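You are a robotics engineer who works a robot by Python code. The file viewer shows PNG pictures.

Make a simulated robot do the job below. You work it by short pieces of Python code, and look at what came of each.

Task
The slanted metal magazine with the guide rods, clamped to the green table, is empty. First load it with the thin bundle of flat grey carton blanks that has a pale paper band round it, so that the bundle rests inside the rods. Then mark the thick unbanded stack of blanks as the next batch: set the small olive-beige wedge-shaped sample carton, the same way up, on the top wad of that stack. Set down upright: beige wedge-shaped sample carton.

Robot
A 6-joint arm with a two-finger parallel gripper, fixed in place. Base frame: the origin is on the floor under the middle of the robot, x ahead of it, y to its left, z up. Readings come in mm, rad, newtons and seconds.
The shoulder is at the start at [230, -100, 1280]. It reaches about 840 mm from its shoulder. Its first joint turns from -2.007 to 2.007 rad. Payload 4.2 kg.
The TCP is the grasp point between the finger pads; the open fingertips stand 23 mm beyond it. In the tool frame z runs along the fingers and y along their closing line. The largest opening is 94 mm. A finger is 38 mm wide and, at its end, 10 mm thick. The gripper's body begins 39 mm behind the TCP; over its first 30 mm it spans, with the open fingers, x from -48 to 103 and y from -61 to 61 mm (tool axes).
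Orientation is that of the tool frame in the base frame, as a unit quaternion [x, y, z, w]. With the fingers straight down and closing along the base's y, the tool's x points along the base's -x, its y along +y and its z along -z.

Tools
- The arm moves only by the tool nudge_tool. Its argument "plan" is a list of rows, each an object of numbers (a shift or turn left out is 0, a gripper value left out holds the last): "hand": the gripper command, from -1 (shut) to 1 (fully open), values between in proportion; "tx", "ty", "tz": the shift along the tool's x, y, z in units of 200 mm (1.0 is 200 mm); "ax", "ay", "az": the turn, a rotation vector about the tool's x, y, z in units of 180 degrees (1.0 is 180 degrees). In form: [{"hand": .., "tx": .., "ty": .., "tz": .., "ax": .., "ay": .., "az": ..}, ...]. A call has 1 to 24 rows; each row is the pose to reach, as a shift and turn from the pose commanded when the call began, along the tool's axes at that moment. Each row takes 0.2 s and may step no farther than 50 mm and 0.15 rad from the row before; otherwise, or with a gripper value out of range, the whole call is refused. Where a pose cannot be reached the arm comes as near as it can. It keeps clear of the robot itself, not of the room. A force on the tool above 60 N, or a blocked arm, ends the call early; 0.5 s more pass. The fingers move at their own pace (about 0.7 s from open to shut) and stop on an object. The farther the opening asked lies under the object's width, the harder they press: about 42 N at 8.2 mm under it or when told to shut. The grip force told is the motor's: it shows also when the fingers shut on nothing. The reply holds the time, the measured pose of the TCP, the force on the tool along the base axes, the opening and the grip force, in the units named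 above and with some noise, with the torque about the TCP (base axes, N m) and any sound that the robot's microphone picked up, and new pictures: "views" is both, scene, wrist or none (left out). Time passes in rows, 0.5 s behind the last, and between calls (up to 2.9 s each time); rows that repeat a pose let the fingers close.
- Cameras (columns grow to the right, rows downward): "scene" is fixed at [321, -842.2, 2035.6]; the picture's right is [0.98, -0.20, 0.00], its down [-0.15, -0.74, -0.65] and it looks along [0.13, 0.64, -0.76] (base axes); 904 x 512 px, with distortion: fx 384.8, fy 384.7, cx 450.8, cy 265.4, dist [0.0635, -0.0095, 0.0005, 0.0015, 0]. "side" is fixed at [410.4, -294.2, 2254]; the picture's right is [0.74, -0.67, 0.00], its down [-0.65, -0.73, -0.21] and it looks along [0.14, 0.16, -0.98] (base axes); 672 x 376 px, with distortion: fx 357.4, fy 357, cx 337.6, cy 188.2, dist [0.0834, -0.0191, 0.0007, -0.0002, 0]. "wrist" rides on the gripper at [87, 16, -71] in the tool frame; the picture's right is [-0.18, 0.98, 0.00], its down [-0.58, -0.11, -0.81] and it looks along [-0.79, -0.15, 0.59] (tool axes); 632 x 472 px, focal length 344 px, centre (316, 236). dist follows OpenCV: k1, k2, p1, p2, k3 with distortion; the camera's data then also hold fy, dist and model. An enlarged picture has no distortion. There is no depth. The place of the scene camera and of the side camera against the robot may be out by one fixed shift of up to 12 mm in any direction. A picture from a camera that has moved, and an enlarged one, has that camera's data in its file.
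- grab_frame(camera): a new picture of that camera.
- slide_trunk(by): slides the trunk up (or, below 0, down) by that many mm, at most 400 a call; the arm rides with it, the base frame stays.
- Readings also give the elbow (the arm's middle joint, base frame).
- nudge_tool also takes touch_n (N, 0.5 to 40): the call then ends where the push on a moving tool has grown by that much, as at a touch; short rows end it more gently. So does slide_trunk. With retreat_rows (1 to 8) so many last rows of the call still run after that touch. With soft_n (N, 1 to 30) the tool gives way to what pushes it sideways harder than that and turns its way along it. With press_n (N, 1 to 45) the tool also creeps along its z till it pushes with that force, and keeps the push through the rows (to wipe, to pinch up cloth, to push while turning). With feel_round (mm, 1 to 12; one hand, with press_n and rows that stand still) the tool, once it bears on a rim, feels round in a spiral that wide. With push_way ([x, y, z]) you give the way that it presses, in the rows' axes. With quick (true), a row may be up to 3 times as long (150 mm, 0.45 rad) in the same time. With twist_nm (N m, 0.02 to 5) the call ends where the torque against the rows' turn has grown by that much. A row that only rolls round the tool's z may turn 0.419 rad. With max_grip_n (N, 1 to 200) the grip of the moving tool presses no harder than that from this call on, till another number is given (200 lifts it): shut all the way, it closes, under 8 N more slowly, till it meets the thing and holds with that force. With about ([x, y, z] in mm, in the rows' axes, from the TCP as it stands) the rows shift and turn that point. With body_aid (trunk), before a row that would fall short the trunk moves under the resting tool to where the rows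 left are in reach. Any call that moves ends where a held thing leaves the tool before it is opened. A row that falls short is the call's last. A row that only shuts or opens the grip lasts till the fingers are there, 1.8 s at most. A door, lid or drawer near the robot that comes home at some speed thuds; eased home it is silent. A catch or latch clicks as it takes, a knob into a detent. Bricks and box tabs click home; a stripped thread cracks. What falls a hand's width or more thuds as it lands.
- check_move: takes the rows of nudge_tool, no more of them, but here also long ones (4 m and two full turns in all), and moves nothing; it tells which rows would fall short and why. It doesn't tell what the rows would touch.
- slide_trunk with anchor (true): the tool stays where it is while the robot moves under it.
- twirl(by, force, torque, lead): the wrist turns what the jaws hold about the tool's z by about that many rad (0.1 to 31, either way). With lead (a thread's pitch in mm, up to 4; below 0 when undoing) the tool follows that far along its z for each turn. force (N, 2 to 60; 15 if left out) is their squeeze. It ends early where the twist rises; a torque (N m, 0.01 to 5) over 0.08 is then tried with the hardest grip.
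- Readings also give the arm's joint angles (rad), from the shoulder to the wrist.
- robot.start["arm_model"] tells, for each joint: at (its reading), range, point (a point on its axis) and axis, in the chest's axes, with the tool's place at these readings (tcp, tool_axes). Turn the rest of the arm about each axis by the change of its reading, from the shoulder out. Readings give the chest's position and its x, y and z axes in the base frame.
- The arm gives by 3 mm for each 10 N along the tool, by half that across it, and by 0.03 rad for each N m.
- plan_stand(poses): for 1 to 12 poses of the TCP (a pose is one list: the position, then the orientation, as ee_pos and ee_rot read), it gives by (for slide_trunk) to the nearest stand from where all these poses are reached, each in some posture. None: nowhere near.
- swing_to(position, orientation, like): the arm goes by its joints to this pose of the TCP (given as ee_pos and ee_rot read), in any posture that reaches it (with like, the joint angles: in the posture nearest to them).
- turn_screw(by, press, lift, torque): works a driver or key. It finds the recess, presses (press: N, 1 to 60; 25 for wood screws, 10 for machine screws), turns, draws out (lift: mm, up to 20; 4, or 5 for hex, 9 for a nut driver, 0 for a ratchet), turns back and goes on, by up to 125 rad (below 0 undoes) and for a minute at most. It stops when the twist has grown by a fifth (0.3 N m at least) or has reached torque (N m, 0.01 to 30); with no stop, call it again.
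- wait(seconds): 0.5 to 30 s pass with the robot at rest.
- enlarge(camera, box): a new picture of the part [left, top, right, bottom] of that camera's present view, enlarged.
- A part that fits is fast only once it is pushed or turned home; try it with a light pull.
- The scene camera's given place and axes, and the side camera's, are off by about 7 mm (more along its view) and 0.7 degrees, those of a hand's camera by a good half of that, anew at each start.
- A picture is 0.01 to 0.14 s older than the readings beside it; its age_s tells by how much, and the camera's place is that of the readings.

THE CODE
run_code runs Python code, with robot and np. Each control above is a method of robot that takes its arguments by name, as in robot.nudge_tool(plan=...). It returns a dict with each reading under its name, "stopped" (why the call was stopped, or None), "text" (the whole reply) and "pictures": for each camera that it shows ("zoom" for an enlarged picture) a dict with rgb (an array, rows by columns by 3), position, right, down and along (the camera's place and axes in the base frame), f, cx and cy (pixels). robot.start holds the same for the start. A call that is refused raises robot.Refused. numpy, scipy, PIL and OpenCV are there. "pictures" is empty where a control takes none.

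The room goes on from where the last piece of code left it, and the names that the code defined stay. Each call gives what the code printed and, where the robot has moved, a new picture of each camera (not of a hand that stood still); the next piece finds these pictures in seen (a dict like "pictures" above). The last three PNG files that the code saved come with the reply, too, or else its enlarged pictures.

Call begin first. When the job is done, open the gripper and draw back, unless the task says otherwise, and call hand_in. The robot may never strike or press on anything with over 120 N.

Request:
begin()

```text
The code runs in /workdir/runs/start0.
clock: 0.0
ee_pos: [501.3, -13.0, 1618.5]
ee_rot: [0.001, 1.0, 0.0, 0.002]
ft_force: [-0.5, 0.1, -0.1]
wrist_torque: [-0.02, 0.0, 0.01]
grip_width: 93.9
finger_force: 0.0
joint angles: [-0.311, -0.045, 0.0, 1.173, -0.003, 2.011, 0.314]
elbow: [251.3, -92.9, 1633.4]
trunk travel left (down, up): [-875.0, 115.0]
chest position: [228.8, -0.2, 1280.2]
chest axes: [[1.0, 0.0, 0.0], [0.0, 1.0, 0.0], [0.0, 0.0, 1.0]]
at 0 s; pictures: scene, wrist, side
```

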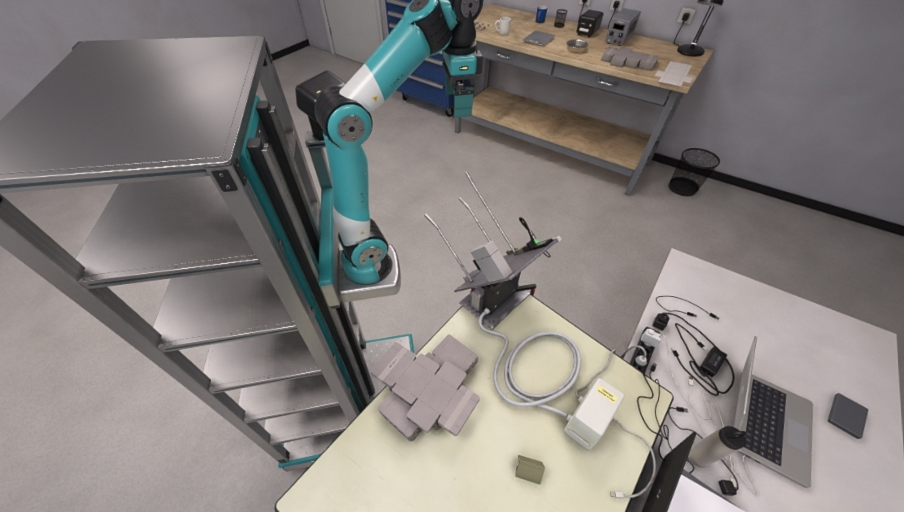

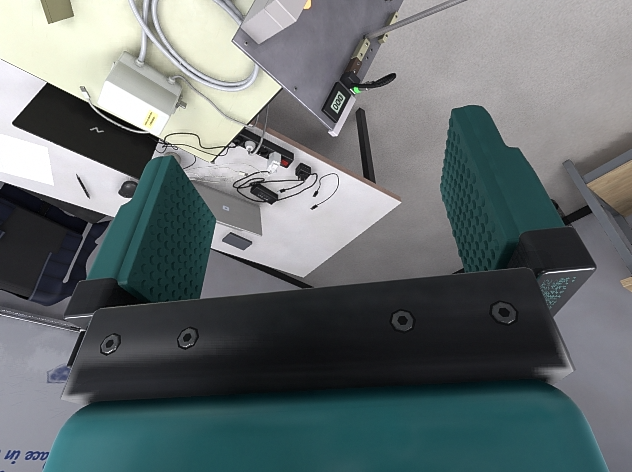

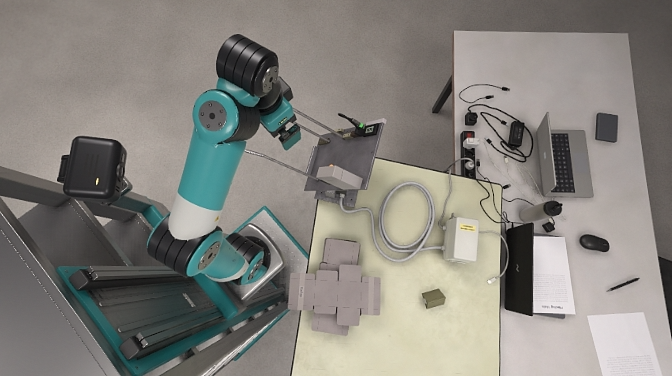

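```python
import numpy as np, json
from PIL import Image
print({k:(v if k!='pictures' else list(v.keys())) for k,v in robot.start.items() if k!='text'})
def save(p,name): Image.fromarray(np.asarray(p['rgb']).astype('uint8')).save(name)
r=robot.enlarge(camera='scene',box=[360,320,500,450]); save(r['pictures']['zoom'],'a.png')
print({k:v for k,v in r['pictures']['zoom'].items() if k!='rgb'}, r['pictures']['zoom']['rgb'].shape)
r=robot.enlarge(camera='scene',box=[410,160,590,340]); save(r['pictures']['zoom'],'b.png')
r=robot.enlarge(camera='side',box=[275,225,395,345]); save(r['pictures']['zoom'],'c.png')
```

```text
{'stopped': None, 'clock': 0.0, 'ee_pos': [501.3, -13.0, 1618.5], 'ee_rot': [0.001, 1.0, 0.0, 0.002], 'ft_force': [-0.5, 0.1, -0.1], 'wrist_torque': [-0.02, 0.0, 0.01], 'grip_width': 93.9, 'finger_force': 0.0, 'joint angles': [-0.311, -0.045, 0.0, 1.173, -0.003, 2.011, 0.314], 'elbow': [251.3, -92.9, 1633.4], 'trunk travel left (down, up)': [-875.0, 115.0], 'chest position': [228.8, -0.2, 1280.2], 'chest axes': [[1.0, 0.0, 0.0], [0.0, 1.0, 0.0], [0.0, 0.0, 1.0]], 'pictures': ['scene', 'wrist', 'side'], 'arm_model': {'at': [-0.31102, -0.04468, 0.0, 1.17234, -0.00367, 2.00992, 0.31468], 'range': [[-1.95477, 1.95477], [-0.31416, 2.70526], [0.0, 0.0], [0.03491, 2.56563], [-1.46608, 1.46608], [-2.00713, 2.00713], [-3.00197, 3.00197]], 'point': [[0.0, -99.9, -99.9], [-0.1, -99.9, 0.1], [-4.5, -101.4, 104.9], [19.8, -93.5, 351.2], [206.3, -33.6, 484.5], [271.6, -12.3, 517.1], [271.9, -12.3, 447.1]], 'axis': [[0.0, 0.0, -1.0], [-0.306, 0.952, -0.0001], [0.0, 0.0, 0.0], [-0.306, 0.952, -0.0001], [0.4082, 0.1311, -0.9034], [-0.3091, 0.951, -0.0016], [0.0043, -0.0003, -1.0]], 'slides': [False, False, False, False, False, False, False], 'tcp': [272.4, -12.4, 340.1], 'tool_axes':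 [[-1.0, 0.0004, -0.0043], [0.0004, 1.0, -0.0003], [0.0043, -0.0003, -1.0]]}}
{'position': array([ 321. , -842.2, 2035.6]), 'right': array([ 0.9796, -0.201 ,  0.    ]), 'down': array([-0.1528, -0.7445, -0.6499]), 'along': array([ 0.1306,  0.6367, -0.76  ]), 'f': 1546.7, 'cx': 535.2, 'cy': -218.7, 'age_s': 0.1} (513, 904, 3)
at 0 s; pictures: a.png, b.png, c.png
```

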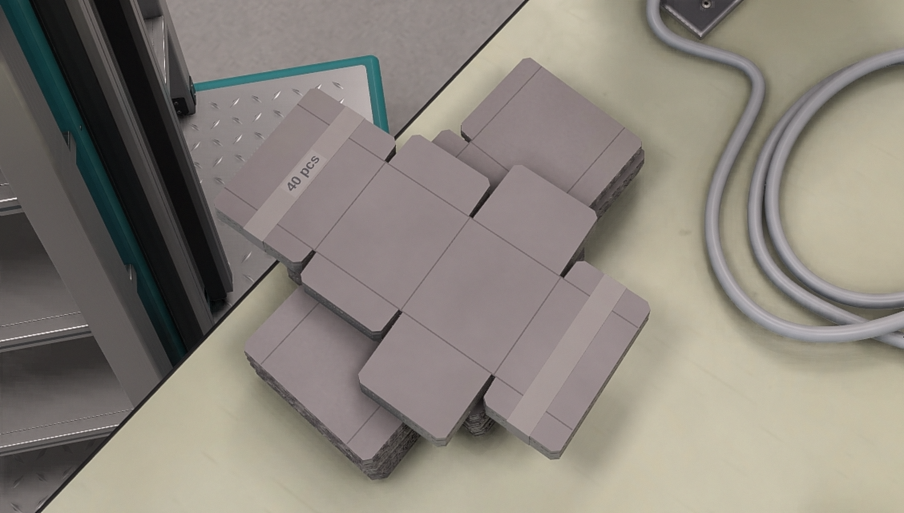

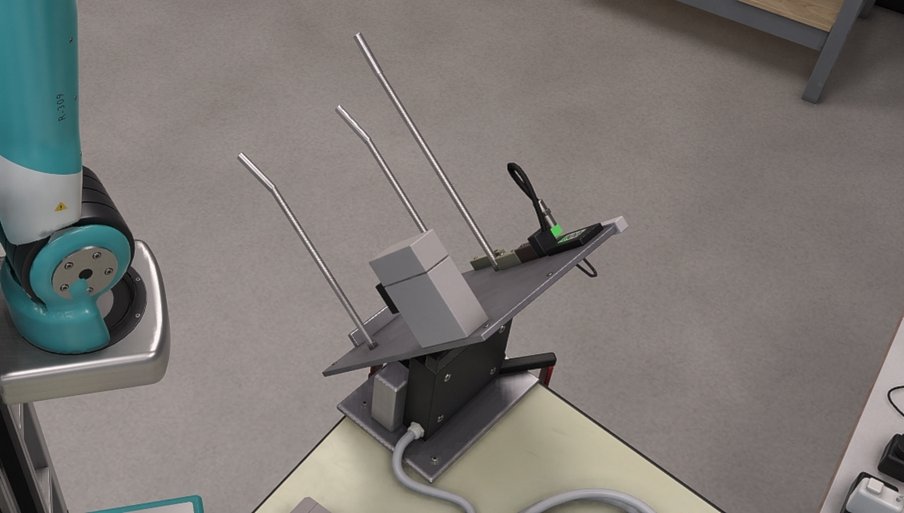

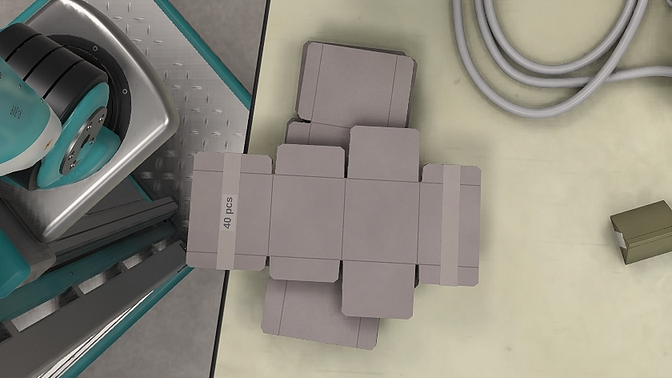

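```python
r=robot.enlarge(camera='side',box=[235,95,405,225]); save(r['pictures']['zoom'],'a.png'); zs1=r['pictures']['zoom']
r=robot.enlarge(camera='scene',box=[490,440,570,500]); save(r['pictures']['zoom'],'b.png')
r=robot.enlarge(camera='wrist',box=[220,0,480,150]); save(r['pictures']['zoom'],'c.png')
for k,p in robot.start['pictures'].items(): print(k,{a:b for a,b in p.items() if a!='rgb'})
```

```text
scene {'position': array([ 321. , -842.2, 2035.6]), 'right': array([ 0.9796, -0.201 ,  0.    ]), 'down': array([-0.1528, -0.7445, -0.6499]), 'along': array([ 0.1306,  0.6367, -0.76  ]), 'f': 384.8, 'cx': 450.8, 'cy': 265.4, 'fy': 384.7, 'dist': array([ 0.0635, -0.0095,  0.0005,  0.0015,  0.    ]), 'model': 'radial', 'age_s': 0.1}
wrist {'position': array([ 416.2,    2.3, 1692.1]), 'right': array([1.840e-01, 9.829e-01, 1.000e-04]), 'down': array([ 0.5779, -0.1082,  0.809 ]), 'along': array([ 0.7951, -0.1489, -0.5879]), 'f': 343.6, 'cx': 316.0, 'cy': 236.0, 'age_s': 0.094}
side {'position': array([ 410.4, -294.2, 2254. ]), 'right': array([ 0.7442, -0.6679,  0.    ]), 'down': array([-0.6523, -0.7268, -0.215 ]), 'along': array([ 0.1436,  0.16  , -0.9766]), 'f': 357.4, 'cx': 337.6, 'cy': 188.2, 'fy': 357.0, 'dist': array([ 0.0834, -0.0191,  0.0007, -0.0002,  0.    ]), 'model': 'radial', 'age_s': 0.089}
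at 0 s; pictures: a.png, b.png, c.png
```

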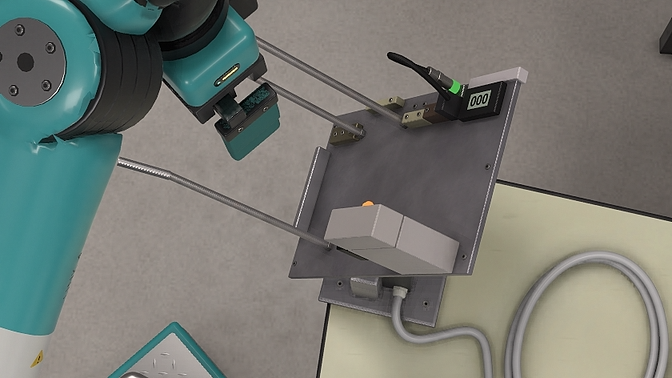

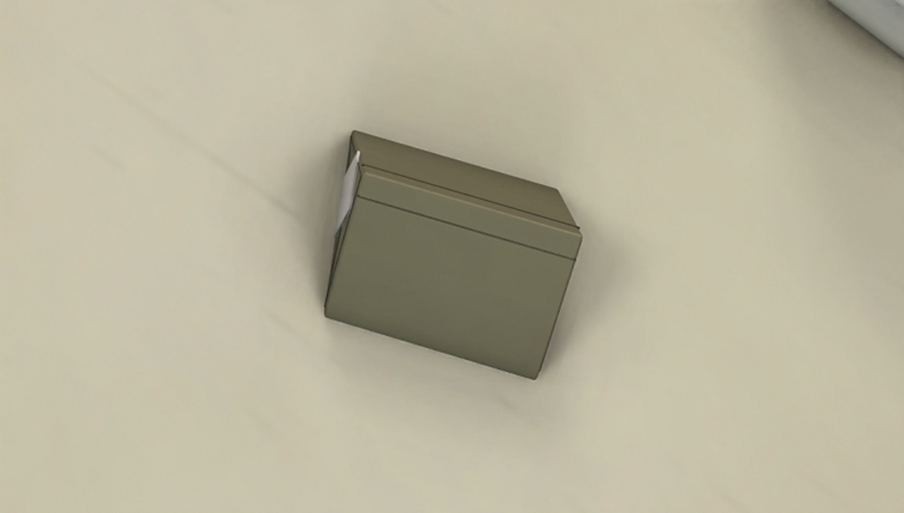

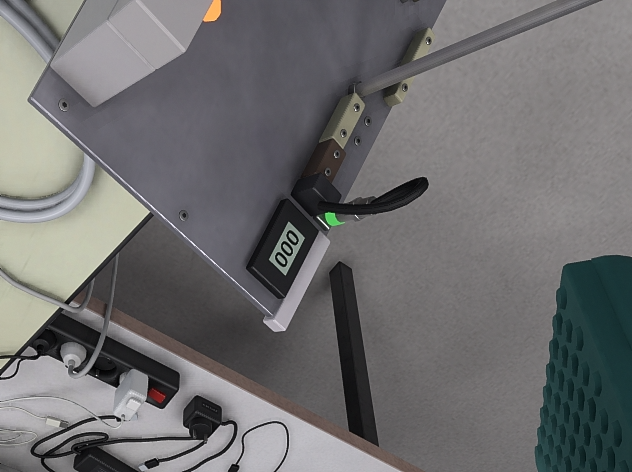

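```python
import cv2
from scipy.spatial.transform import Rotation as Rot
np.set_printoptions(precision=3,suppress=True,linewidth=150)
def ray(p,u,v):
    if 'dist' in p and p.get('dist') is not None:
        K=np.array([[p['f'],0,p['cx']],[0,p.get('fy',p['f']),p['cy']],[0,0,1.]])
        x,y=cv2.undistortPoints(np.array([[[u,v]]],float),K,np.array(p['dist'],float))[0,0]
    else:
        x,y=(u-p['cx'])/p['f'],(v-p['cy'])/p['f']
    d=np.array(p['right'])*x+np.array(p['down'])*y+np.array(p['along'])
    return np.array(p['position'],float),d/np.linalg.norm(d)
def proj(p,X):
    X=np.atleast_2d(np.array(X,float))-np.array(p['position'])
    c=np.stack([X@np.array(p['right']),X@np.array(p['down']),X@np.array(p['along'])],1)
    if 'dist' in p and p.get('dist') is not None:
        K=np.array([[p['f'],0,p['cx']],[0,p.get('fy',p['f']),p['cy']],[0,0,1.]])
        return cv2.projectPoints(c,np.zeros(3),np.zeros(3),K,np.array(p['dist'],float))[0][:,0]
    return np.stack([p['cx']+p['f']*c[:,0]/c[:,2],p['cy']+p['f']*c[:,1]/c[:,2]],1)
def tri(*obs):
    A=np.zeros((3,3));b=np.zeros(3);rs=[]
    for p,u,v in obs:
        o,d=ray(p,u,v);M=np.eye(3)-np.outer(d,d);A+=M;b+=M@o;rs.append((o,M))
    X=np.linalg.solve(A,b)
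    return X,[round(float(np.linalg.norm(M@(X-o))),1) for o,M in rs]
def onplane(p,u,v,P0,n=(0,0,1)):
    if np.isscalar(P0): P0=np.array([0,0,P0])
    o,d=ray(p,u,v);n=np.array(n,float);return o+d*((np.array(P0)-o)@n)/(d@n)
def zoom(cam,box,name=None):
    p=robot.enlarge(camera=cam,box=box)['pictures']['zoom']
    if name: save(p,name)
    return p
Sb=zoom('scene',[360,320,500,450]);Sm=zoom('scene',[410,160,590,340]);Db=zoom('side',[275,225,395,345]);Dm=zoom('side',[235,95,405,225])
print('bundle')
for a,b in [((219,203),(187,264)),((315,88),(194,152)),((649,307),(479,168)),((555,454),(476,285)),((471,217),(346,178)),((401,312),(342,260)),((562,275),(419,182)),((493,375),(416,264)),((386,161),(273,175)),((315,250),(269,257))]:
    print(tri((Sb,*a),(Db,*b)))
print('stack')
for a,b in [((528,58),(308,41)),((641,143),(413,58)),((246,353),(263,331)),((366,462),(372,346))]:
    print(tri((Sb,*a),(Db,*b)))
print('mag')
for a,b in [((325,374),(288,276)),((622,217),(522,68)),((373,345),(330,245)),((496,265),(404,123)),((273,190),(172,178)),((484,335),(470,274))]:
    print(tri((Sm,*a),(Dm,*b)))
S0=robot.start['pictures']['scene'];D0=robot.start['pictures']['side']
print('table',tri((S0,672,394),(D0,501,185)))
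print('wedge',tri((S0,530,460),(D0,433,297)))
```

```text
bundle
(array([ 189.128, -282.291,  930.652]), [0.6, 0.6])
(array([ 271.733, -195.317,  925.004]), [0.3, 0.3])
(array([ 495.926, -422.935,  919.337]), [3.4, 3.4])
(array([ 406.641, -511.613,  922.928]), [3.9, 3.9])
(array([ 378.16 , -330.753,  926.916]), [2.1, 2.1])
(array([ 315.759, -393.125,  927.444]), [2.5, 2.5])
(array([ 436.295, -388.722,  925.805]), [2.0, 2.0])
(array([ 373.454, -450.918,  926.171]), [2.8, 2.8])
(array([ 320.465, -273.773,  930.916]), [1.2, 1.2])
(array([ 259.308, -336.709,  934.874]), [1.8, 1.8])
stack
(array([ 450.108, -185.476,  894.656]), [0.6, 0.6])
(array([ 526.128, -282.337,  897.175]), [3.1, 3.1])
(array([ 199.738, -392.242,  907.235]), [1.8, 1.8])
(array([ 277.116, -484.691,  904.345]), [3.5, 3.5])
mag
(array([512.326,  20.375, 849.806]), [1.9, 1.9])
(array([ 848.615,  -38.046, 1137.268]), [0.4, 0.4])
(array([572.785,  -1.156, 924.188]), [0.7, 0.7])
(array([741.155,  40.825, 994.335]), [0.0, 0.0])
(array([ 471.532,  151.393, 1074.749]), [1.8, 1.8])
(array([ 639.247, -175.903, 1141.53 ]), [0.0, 0.0])
table (array([1117.25 , -489.443,  817.107]), [6.8, 6.8])
wedge (array([ 594.584, -601.831,  882.706]), [4.9, 4.9])
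at 0 s; pictures: 009_zoom.png, 010_zoom.png, 011_zoom.png
```

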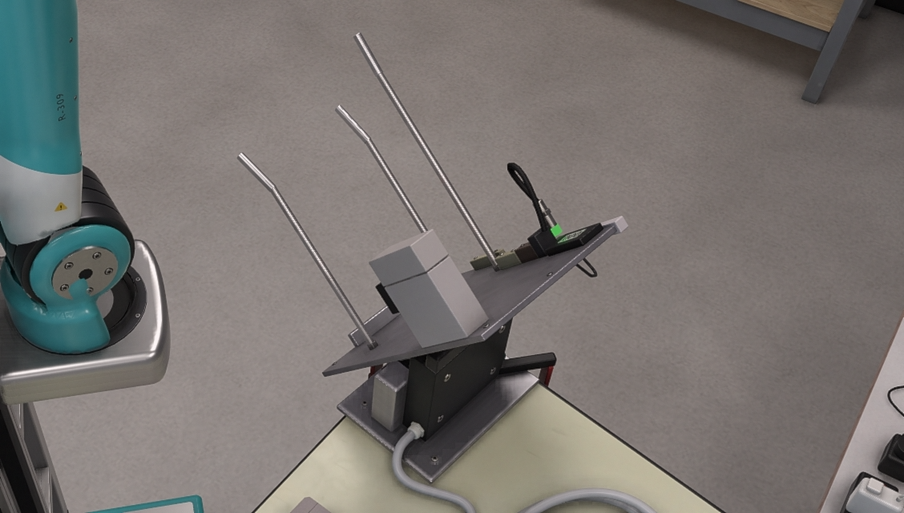

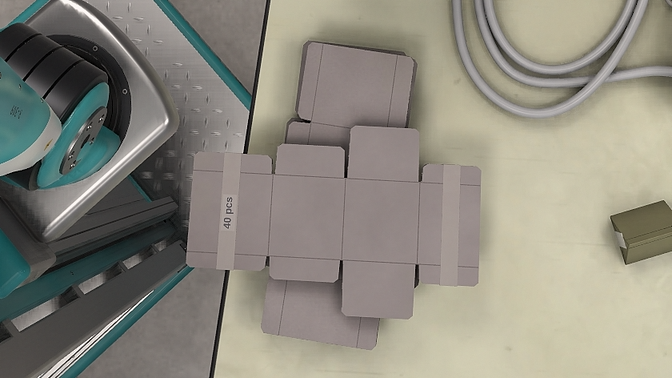

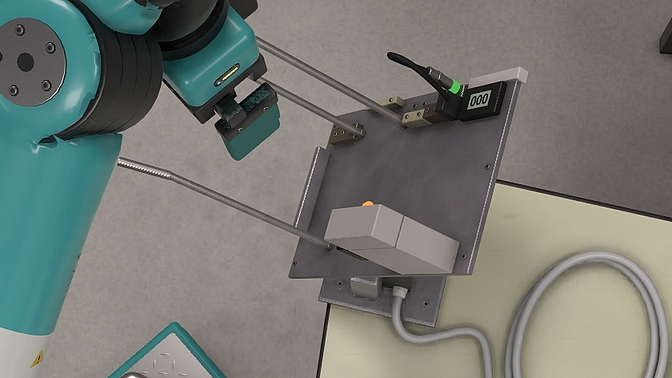

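```python
from scipy.optimize import least_squares
AM=robot.start['arm_model']
at=np.array(AM['at']);JR=np.array(AM['range']);JP=np.array(AM['point']);JA=np.array(AM['axis'])
T0p=np.array(AM['tcp']);T0R=np.array(AM['tool_axes']).T
idx=[0,1,3,4,5,6]
def fk(q,chest=None,pts=False):
    chest=ST['chest position'] if chest is None else chest
    R=np.eye(3);t=np.zeros(3);P=[]
    for i in range(7):
        P.append(R@JP[i]+t+chest)
        if i==2: continue
        Ri=Rot.from_rotvec(JA[i]/np.linalg.norm(JA[i])*(q[i]-at[i])).as_matrix()
        t=t+R@(JP[i]-Ri@JP[i]);R=R@Ri
    p=R@T0p+t+np.array(chest);Rt=R@T0R
    return (p,Rt,np.array(P)) if pts else (p,Rt)
def ik(p,R,q0=None,chest=None,tries=12,allsol=False):
    q0=np.array(ST['joint angles'] if q0 is None else q0,float);sols=[]
    rng=np.random.default_rng(0)
    def full(x):
        q=np.zeros(7);q[idx]=x;return q
    def f(x):
        a,b=fk(full(x),chest);return np.r_[a-p,300*Rot.from_matrix(b@R.T).as_rotvec()]
    lo,hi=JR[idx,0],JR[idx,1]
    for k in range(tries):
        x0=np.clip(q0[idx],lo+1e-3,hi-1e-3) if k==0 else rng.uniform(lo,hi)
        s=least_squares(f,x0,bounds=(lo,hi),max_nfev=60)
        e=np.linalg.norm(s.fun)
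        if e<1 and not allsol: return full(s.x),e
        if not any(np.allclose(full(s.x),o[0],atol=0.02) for o in sols): sols.append((full(s.x),e))
    sols.sort(key=lambda a:a[1])
    return [s for s in sols if s[1]<1] or sols[:1] if allsol else sols[0]
ST=dict(robot.start)
def upd(r):
    global ST
    ST.update({k:v for k,v in r.items() if k!='pictures'});return r
def pose(): return np.array(ST['ee_pos'],float),Rot.from_quat(ST['ee_rot']).as_matrix()
def show(r=None):
    r=r or ST
    print({k:r.get(k) for k in ['stopped','ee_pos','ee_rot','ft_force','wrist_torque','grip_width','finger_force','joint angles','chest position']}, [l for l in r.get('text','').split('\n') if 'sound' in l or 'heard' in l])
def mkR(z,x=None,y=None):
    z=np.array(z,float);z/=np.linalg.norm(z)
    if x is not None:
        x=np.array(x,float);x=x-z*(x@z);x/=np.linalg.norm(x);y=np.cross(z,x)
    else:
        y=np.array(y,float);y=y-z*(y@z);y/=np.linalg.norm(y);x=np.cross(y,z)
    return np.stack([x,y,z],1)
def Rdown(deg): # camera looks toward heading deg
    a=np.radians(deg);return mkR([0,0,-1],x=[-np.cos(a),-np.sin(a),0])
def rows_to(p,R,base=None,step=40,astep=0.12,hand=None,hold=0):
    p0,R0=base or pose()
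    dp=R0.T@(np.array(p,float)-p0);rv=Rot.from_matrix(R0.T@R).as_rotvec()
    n=max(1,int(np.ceil(max(np.linalg.norm(dp)/step,np.linalg.norm(rv)/astep))))
    rows=[]
    for i in list(range(1,n+1))+[n]*hold:
        a=dp*i/n/200;b=rv*i/n/np.pi
        d=dict(tx=a[0],ty=a[1],tz=a[2],ax=b[0],ay=b[1],az=b[2]);d={k:float(v) for k,v in d.items()}
        if hand is not None:d['hand']=hand
        rows.append(d)
    return rows
def quat(R): return Rot.from_matrix(R).as_quat().tolist()
p,R=fk(ST['joint angles']);print(p,R)
for P,h in [((480,230,1400),-55),((520,200,1330),-55),((560,100,1400),-45)]:
    print(ik(np.array(P),Rdown(h)))
print(robot.check_move(plan=rows_to((480,230,1400),Rdown(-55)))['text'])
```

```text
[ 500.91   -12.7   1620.216] [[-1.     0.     0.003]
 [ 0.     1.    -0.   ]
 [-0.003 -0.    -1.   ]]
(array([-0.92 ,  0.199,  0.   ,  1.613, -0.   ,  1.329,  1.881]), np.float64(1.8617492269777333e-12))
(array([-0.8  ,  0.254,  0.   ,  1.768, -0.   ,  1.119,  1.761]), np.float64(2.9867762278101625e-13))
(array([-0.544,  0.12 ,  0.   ,  1.716, -0.   ,  1.305,  1.329]), np.float64(1.9593738483528404e-12))
every row is in reach
at 0 s; pictures: scene, wrist, side
```

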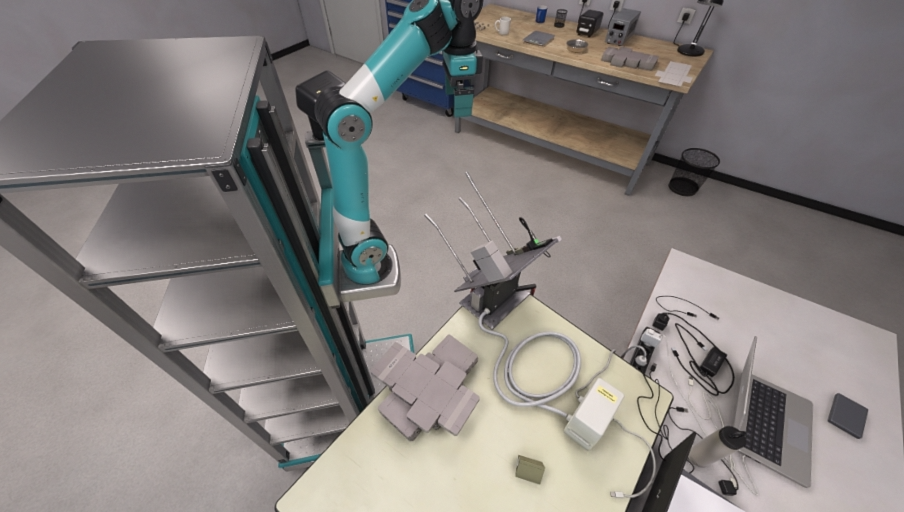

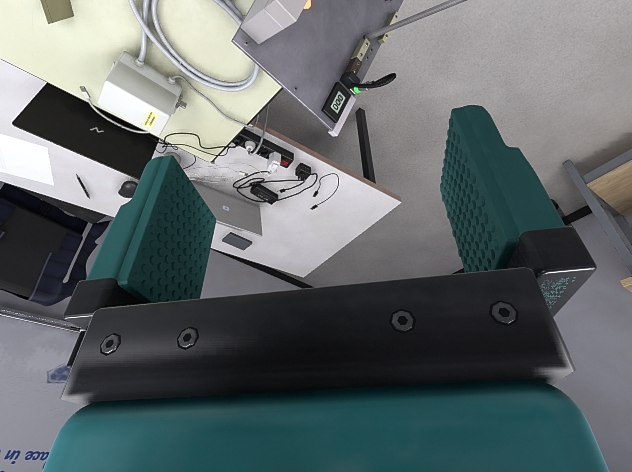

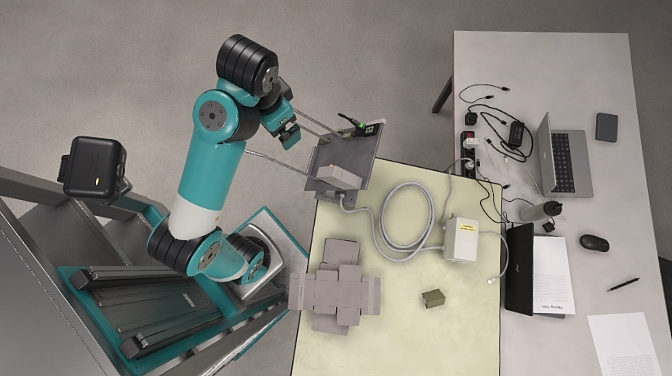

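```python
CMD=None
def go(p,R=None,step=40,astep=0.12,hand=None,hold=0,views='none',base=None,quiet=False,**kw):
    global CMD
    R=pose()[1] if R is None else R
    p=np.array(p,float)
    while True:
        b=base or CMD or pose()
        rows=rows_to(p,R,b,step,astep,hand,hold)
        last=len(rows)<=24
        if not last: rows=rows[:min(24,len(rows)-hold-1)]
        r=upd(robot.nudge_tool(plan=rows,views=views if last else 'none',**kw))
        w=rows[-1]
        tp=b[0]+b[1]@(200*np.array([w['tx'],w['ty'],w['tz']]));tR=b[1]@Rot.from_rotvec(np.pi*np.array([w['ax'],w['ay'],w['az']])).as_matrix()
        e=np.linalg.norm(pose()[0]-tp)
        CMD=(tp,tR) if (r['stopped'] is None and e<12) else None
        base=None
        if last or CMD is None: break
    if not quiet or r['stopped'] or CMD is None: print(r['text'] if (r['stopped'] or CMD is None) else '',end='');show(r)
    return r
r=go((500,230,1370),Rdown(-42),hold=1)
print(r['text'])
W1=robot.grab_frame(camera='wrist')['pictures']['wrist']
```

```text
{'stopped': None, 'ee_pos': [499.2, 230.1, 1373.7], 'ee_rot': [0.358, 0.934, -0.001, 0.0], 'ft_force': [0.6, 0.3, 0.4], 'wrist_torque': [-0.01, 0.01, 0.0], 'grip_width': 93.9, 'finger_force': 0.0, 'joint angles': [-0.887, 0.243, 0.0, 1.641, -0.002, 1.26, 1.621], 'chest position': [228.7, -0.2, 1280.2]} []
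clock: 2.5
ee_pos: [499.2, 230.1, 1373.7]
ee_rot: [0.358, 0.934, -0.001, 0.0]
ft_force: [0.6, 0.3, 0.4]
wrist_torque: [-0.01, 0.01, 0.0]
grip_width: 93.9
finger_force: 0.0
joint angles: [-0.887, 0.243, 0.0, 1.641, -0.002, 1.26, 1.621]
elbow: [301.4, -9.0, 1610.4]
joints allow a turn about the tool's z of: [1.396, -4.538]
trunk travel left (down, up): [-875.0, 115.0]
chest position: [228.7, -0.2, 1280.2]
chest axes: [[1.0, 0.0, 0.0], [0.0, 1.0, 0.0001], [0.0, -0.0001, 1.0]]
at 2 s; pictures: scene, wrist, side
```

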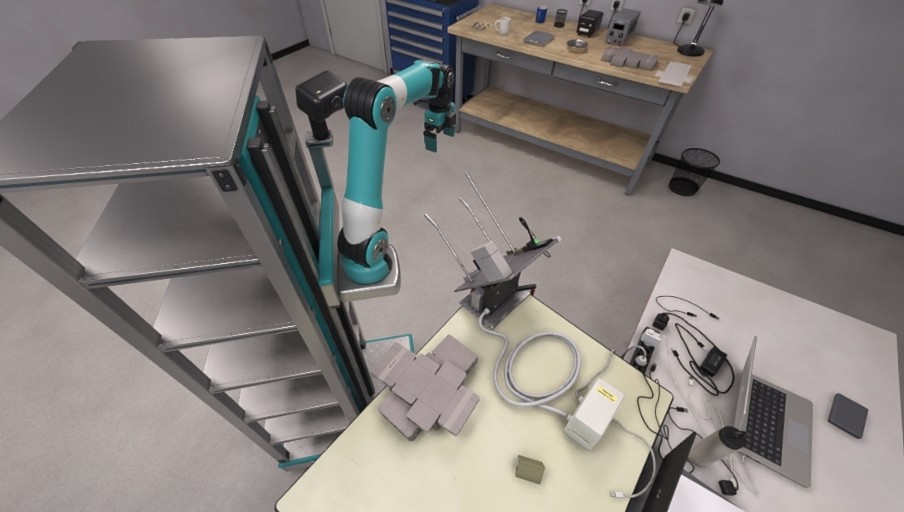

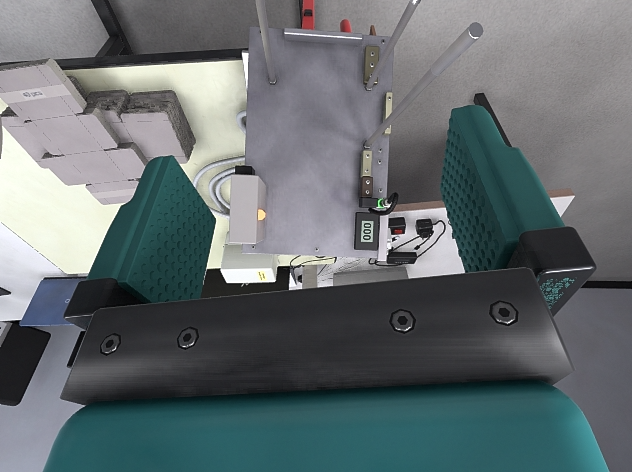

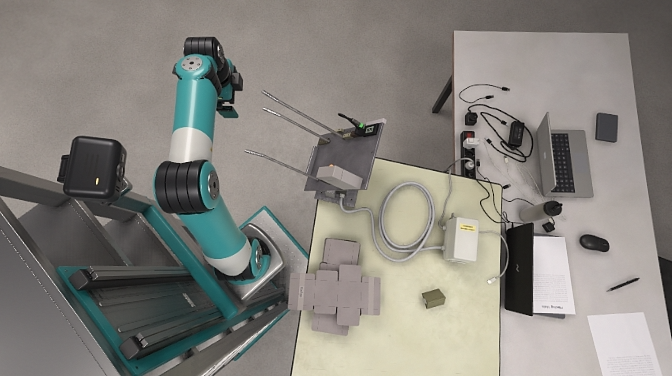

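```python
W1z=zoom('wrist',[170,0,510,270],'a.png')
W1b=zoom('wrist',[0,45,220,215],'b.png')
Dm=zoom('side',[235,80,405,225],'c.png')
print({k:v for k,v in W1z.items() if k!='rgb'})
```

```text
{'position': array([ 444.7,  299.2, 1444.6]), 'right': array([ 0.794,  0.608, -0.004]), 'down': array([ 0.362, -0.468,  0.806]), 'along': array([ 0.488, -0.641, -0.592]), 'f': 600.6, 'cx': 274.0, 'cy': 412.6, 'age_s': 0.099}
at 2 s; pictures: a.png, b.png, c.png
```

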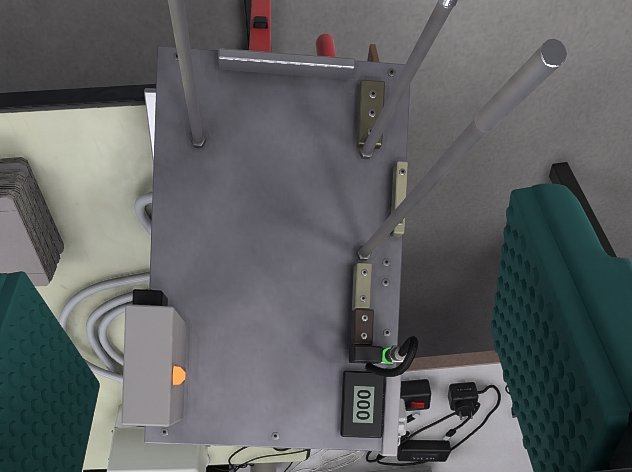

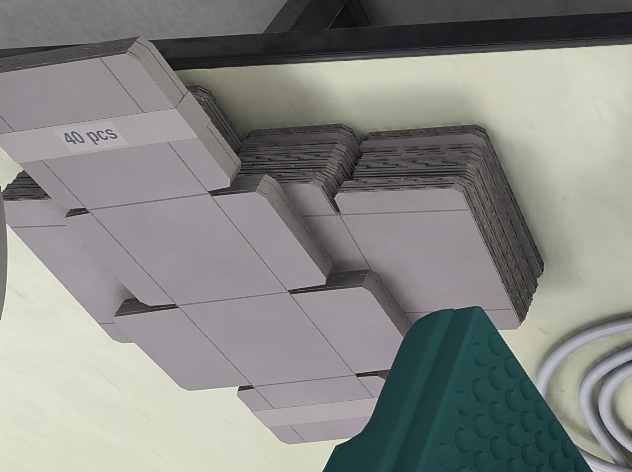

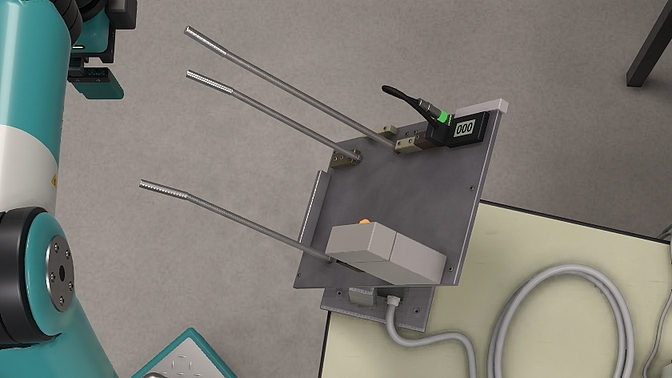

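```python
F={'LL':[(W1z,158,47),(Dm,294,286),(Sm,325,373)],'HL':[(W1z,145,441),(Dm,457,284),(Sm,484,335)],
'A0':[(W1z,198,143),(Dm,331,260),(Sm,373,345)],'B0':[(W1z,367,152),(Dm,358,157)],'C0':[(W1z,363,253),(Dm,397,149),(Sm,496,265)],
'At':[(Dm,141,183),(Sm,241,156)],'Bt':[(Dm,188,72),(Sm,339,108),(W1z,449,2)],'Ct':[(Dm,187,30),(Sm,358,35),(W1z,553,53)],
'Ab':[(Dm,187,196),(Sm,273,190)],'Bb':[(Dm,234,90),(Sm,367,139)],'Cb':[(Dm,229,55),(Sm,382,79),(W1z,482,125)],
's_hm':[(W1z,275,436),(Dm,472,188),(Sm,549,274)],'s_hl':[(W1z,165,432),(Dm,451,269),(Sm,485,325)]}
X={}
for k,o in F.items():
    X[k],e=tri(*o);print(k,X[k],e)
r=go((440,300,1300),Rdown(-42),hold=1)
W2=robot.grab_frame(camera='wrist')['pictures']['wrist']
W2z=zoom('wrist',[160,0,520,300],'a.png')
```

```text
LL [513.188  28.748 833.906] [4.6, 5.2, 5.1]
HL [ 643.479 -168.592 1122.785] [3.9, 5.4, 5.5]
A0 [574.541   7.646 904.447] [3.7, 6.6, 5.1]
B0 [713.018  97.671 891.585] [1.8, 1.8]
C0 [744.658  49.508 977.297] [4.1, 4.2, 4.9]
At [ 438.762  201.573 1093.472] [2.9, 2.9]
Bt [ 580.218  261.718 1109.179] [11.2, 8.0, 5.3]
Ct [ 602.427  279.973 1191.473] [3.2, 8.6, 6.2]
Ab [ 472.355  157.514 1068.847] [1.9, 1.9]
Bb [ 614.739  234.248 1062.93 ] [0.2, 0.2]
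Cb [ 626.374  237.012 1152.976] [2.0, 6.7, 5.2]
s_hm [ 744.562  -91.107 1115.017] [2.8, 3.1, 3.6]
s_hl [ 652.599 -149.585 1116.758] [2.4, 4.7, 4.1]
{'stopped': None, 'ee_pos': [440.1, 300.1, 1302.1], 'ee_rot': [0.358, 0.934, -0.001, 0.001], 'ft_force': [0.4, 0.6, -0.4], 'wrist_torque': [0.0, 0.0, 0.01], 'grip_width': 93.9, 'finger_force': 0.2, 'joint angles': [-1.087, 0.374, 0.0, 1.688, 0.0, 1.082, 1.82], 'chest position': [228.7, -0.1, 1280.3]} []
at 4 s; pictures: scene, wrist, side, a.png
```

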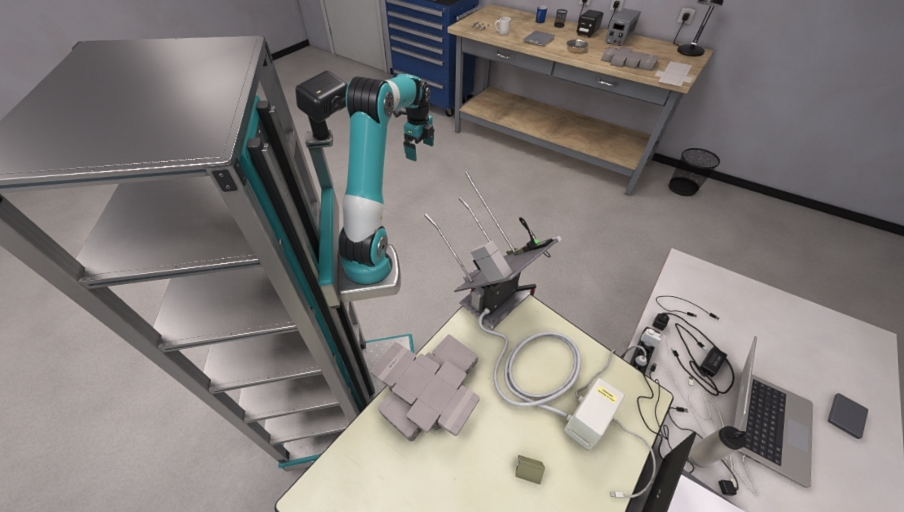

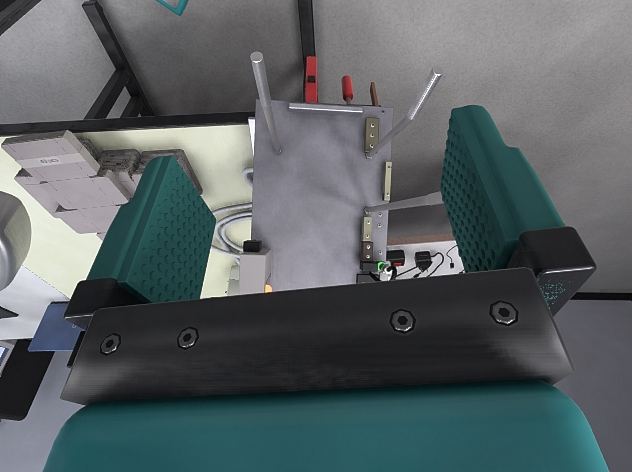

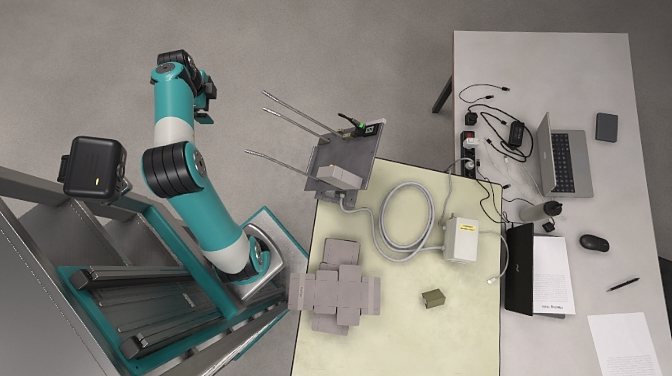

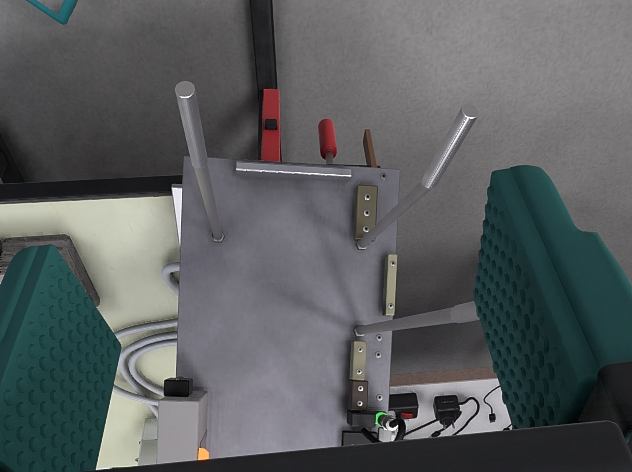

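```python
r=go((680,300,1370),Rdown(-75),hold=1)
W3=robot.grab_frame(camera='wrist')['pictures']['wrist']
W3z=zoom('wrist',[150,0,500,290],'a.png')
r=go((450,60,1340),Rdown(-5),hold=1)
W4=robot.grab_frame(camera='wrist')['pictures']['wrist']
W4z=zoom('wrist',[150,0,500,290],'b.png')
```

```text
{'stopped': None, 'ee_pos': [680.3, 300.9, 1370.7], 'ee_rot': [0.61, 0.792, 0.0, 0.0], 'ft_force': [0.4, 0.3, -0.1], 'wrist_torque': [0.01, 0.0, 0.03], 'grip_width': 93.9, 'finger_force': 0.0, 'joint angles': [-0.726, 0.96, 0.0, 0.407, -0.009, 1.777, 2.047], 'chest position': [228.7, -0.2, 1280.2]} []
{'stopped': None, 'ee_pos': [451.0, 61.5, 1341.6], 'ee_rot': [0.043, 0.999, -0.001, 0.002], 'ft_force': [-0.5, -0.2, 0.5], 'wrist_torque': [0.02, 0.01, 0.01], 'grip_width': 93.9, 'finger_force': 0.0, 'joint angles': [-0.634, -0.154, 0.0, 2.211, 0.007, 1.082, 0.712], 'chest position': [228.7, -0.2, 1280.2]} []
at 9 s; pictures: scene, wrist, side, a.png, b.png
```

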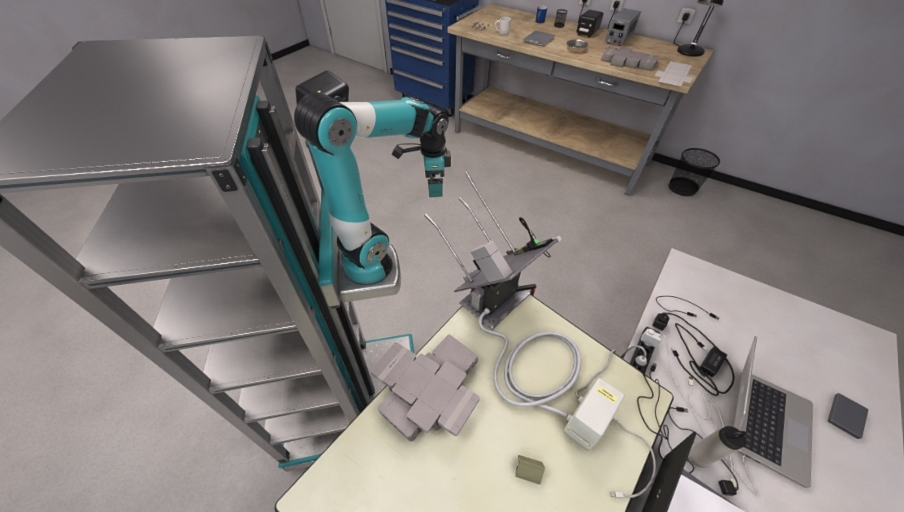

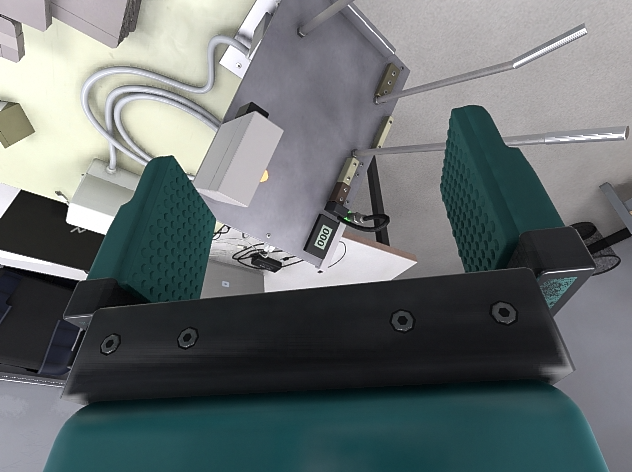

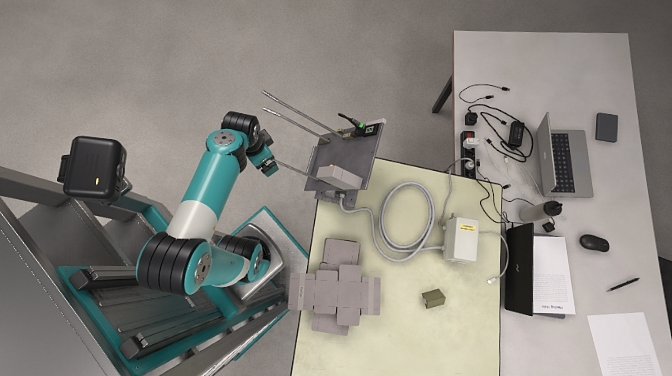

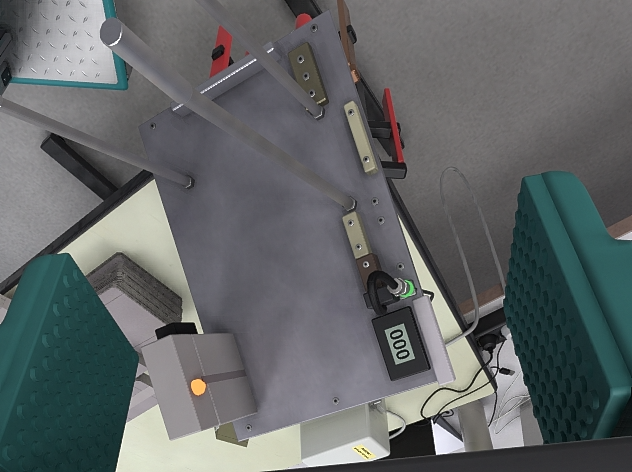

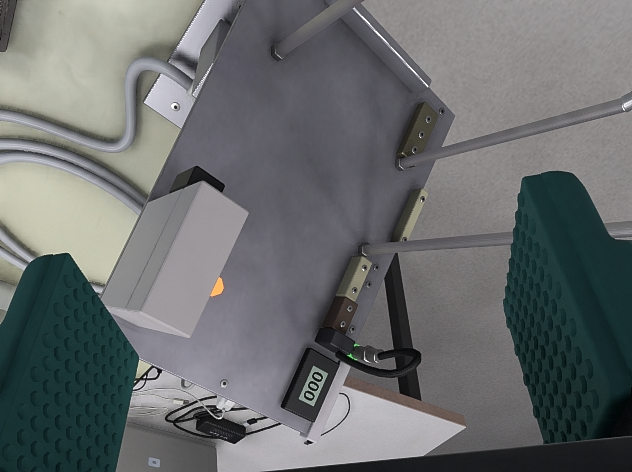

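```python
def Rlook(h,tilt): return Rdown(h)@Rot.from_rotvec([0,np.radians(tilt),0]).as_matrix()
def camdir(R): return R@np.array([-0.79,-0.15,0.59])
for P,h,t in [((520,-250,1250),-130,25),((520,-250,1200),-130,25),((560,-480,1150),150,20),((300,-520,1150),60,20)]:
    print(camdir(Rlook(h,t)),ik(np.array(P),Rlook(h,t)))
r=go((480,-200,1340),Rlook(-80,5))
r=go((480,-250,1200),Rlook(-130,20),hold=1)
W5=robot.grab_frame(camera='wrist')['pictures']['wrist']
```

```text
[-0.415 -0.261 -0.869] (array([ 0.833,  0.182,  0.   ,  2.271, -0.563,  0.668,  1.795]), np.float64(7.383247221799237e-13))
[-0.415 -0.261 -0.869] (array([ 0.82 ,  0.298,  0.   ,  2.328, -0.503,  0.514,  1.7  ]), np.float64(1.6236615765313414e-13))
[-0.393  0.4   -0.825] (array([ 0.921,  0.623,  0.   ,  1.881, -0.14 ,  0.311,  2.809]), np.float64(2.2185326934877342e-13))
[ 0.4    0.393 -0.825] (array([ 1.248,  0.505,  0.   ,  2.136,  0.268,  0.254, -2.396]), np.float64(8.438182452287966e-13))
{'stopped': None, 'ee_pos': [481.2, -200.7, 1341.0], 'ee_rot': [0.643, 0.765, 0.028, -0.035], 'ft_force': [0.1, 0.0, -1.1], 'wrist_torque': [0.01, -0.01, -0.01], 'grip_width': 93.9, 'finger_force': 0.1, 'joint angles': [0.473, -0.136, 0.0, 2.196, -0.166, 1.133, 1.07], 'chest position': [228.7, -0.2, 1280.2]} []
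{'stopped': None, 'ee_pos': [482.9, -249.2, 1202.4], 'ee_rot': [0.892, 0.417, 0.157, -0.075], 'ft_force': [-1.2, -0.7, 0.5], 'wrist_torque': [0.01, -0.02, 0.0], 'grip_width': 93.9, 'finger_force': 0.0, 'joint angles': [0.846, 0.204, 0.0, 2.421, -0.405, 0.536, 1.627], 'chest position': [228.7, -0.1, 1280.2]} []
at 14 s; pictures: scene, wrist, side
```

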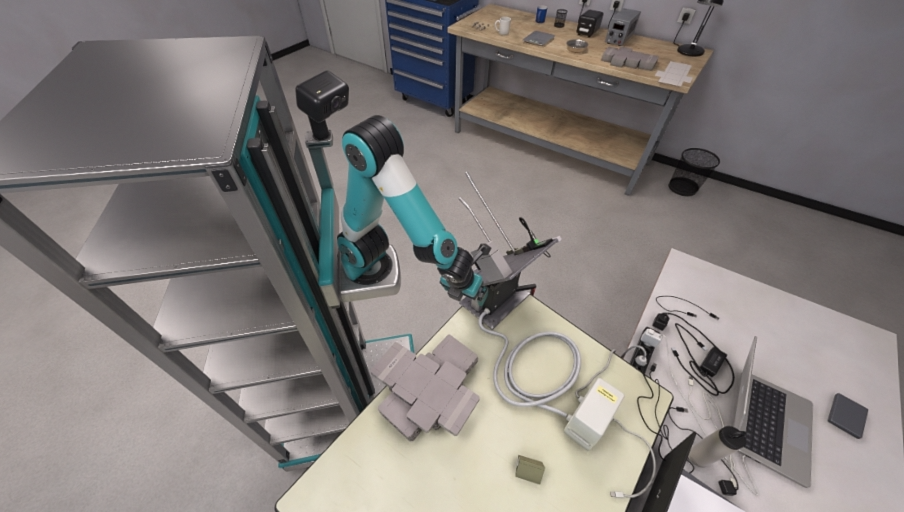

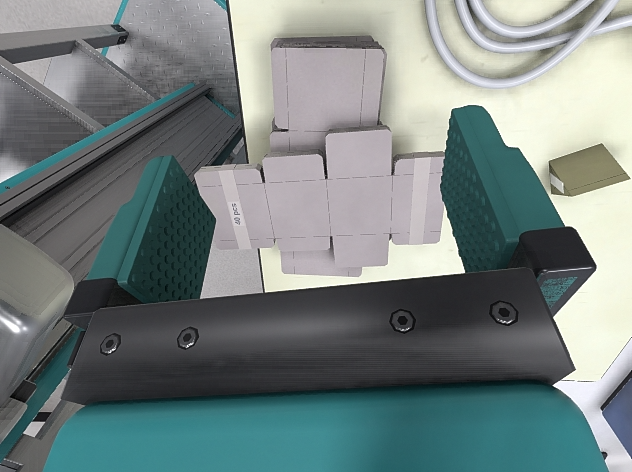

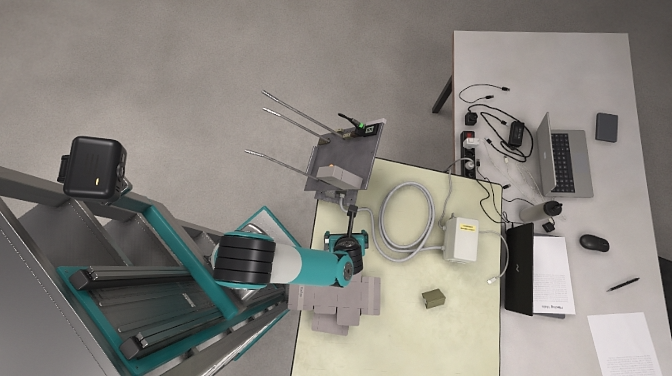

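```python
W5z=zoom('wrist',[170,25,480,290],'a.png')
for P,h,t in [((560,-520,1080),150,0),((540,-500,1050),150,0),((560,-500,1100),140,0),((560,-450,1080),175,0)]:
    print(camdir(Rlook(h,t)),ik(np.array(P),Rlook(h,t)))
```

```text
[-0.609  0.525 -0.59 ] (array([ 0.903,  0.92 ,  0.   ,  1.488, -0.   ,  0.733,  2.762]), np.float64(3.464242218378969e-13))
[-0.609  0.525 -0.59 ] (array([ 0.91 ,  0.924,  0.   ,  1.615, -0.   ,  0.603,  2.756]), np.float64(2.3999494738897315e-13))
[-0.509  0.623 -0.59 ] (array([ 0.879,  0.847,  0.   ,  1.568, -0.   ,  0.726,  2.961]), np.float64(2.0502604105351845e-10))
[-0.774  0.218 -0.59 ] (array([ 0.813,  0.813,  0.   ,  1.738, -0.   ,  0.591,  2.416]), np.float64(3.747827709245698e-12))
at 14 s; pictures: a.png
```

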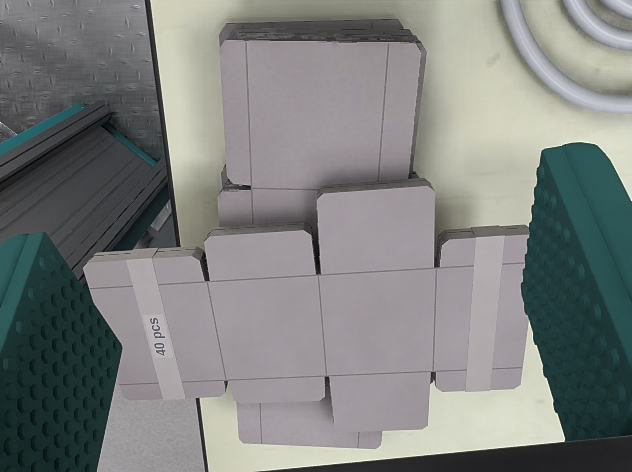

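```python
r=go((520,-420,1200),Rlook(-160,5))
r=go((560,-500,1080),Rlook(152,0),hold=1)
W6=robot.grab_frame(camera='wrist')['pictures']['wrist']
W6z=zoom('wrist',[130,40,480,300],'a.png')
```

```text
{'stopped': None, 'ee_pos': [524.2, -417.8, 1203.3], 'ee_rot': [0.984, 0.174, 0.043, -0.008], 'ft_force': [-0.3, -0.1, -0.4], 'wrist_torque': [0.0, 0.03, 0.03], 'grip_width': 93.9, 'finger_force': 0.0, 'joint angles': [0.878, 0.454, 0.0, 1.923, -0.112, 0.733, 1.991], 'chest position': [228.7, -0.2, 1280.2]} []
{'stopped': None, 'ee_pos': [563.7, -498.7, 1082.8], 'ee_rot': [0.97, -0.241, 0.0, 0.001], 'ft_force': [0.0, -0.1, -0.2], 'wrist_torque': [-0.01, 0.01, 0.0], 'grip_width': 93.9, 'finger_force': 0.0, 'joint angles': [0.873, 0.878, 0.0, 1.569, 0.002, 0.691, 2.754], 'chest position': [228.8, -0.2, 1280.2]} []
at 17 s; pictures: scene, wrist, side, a.png
```

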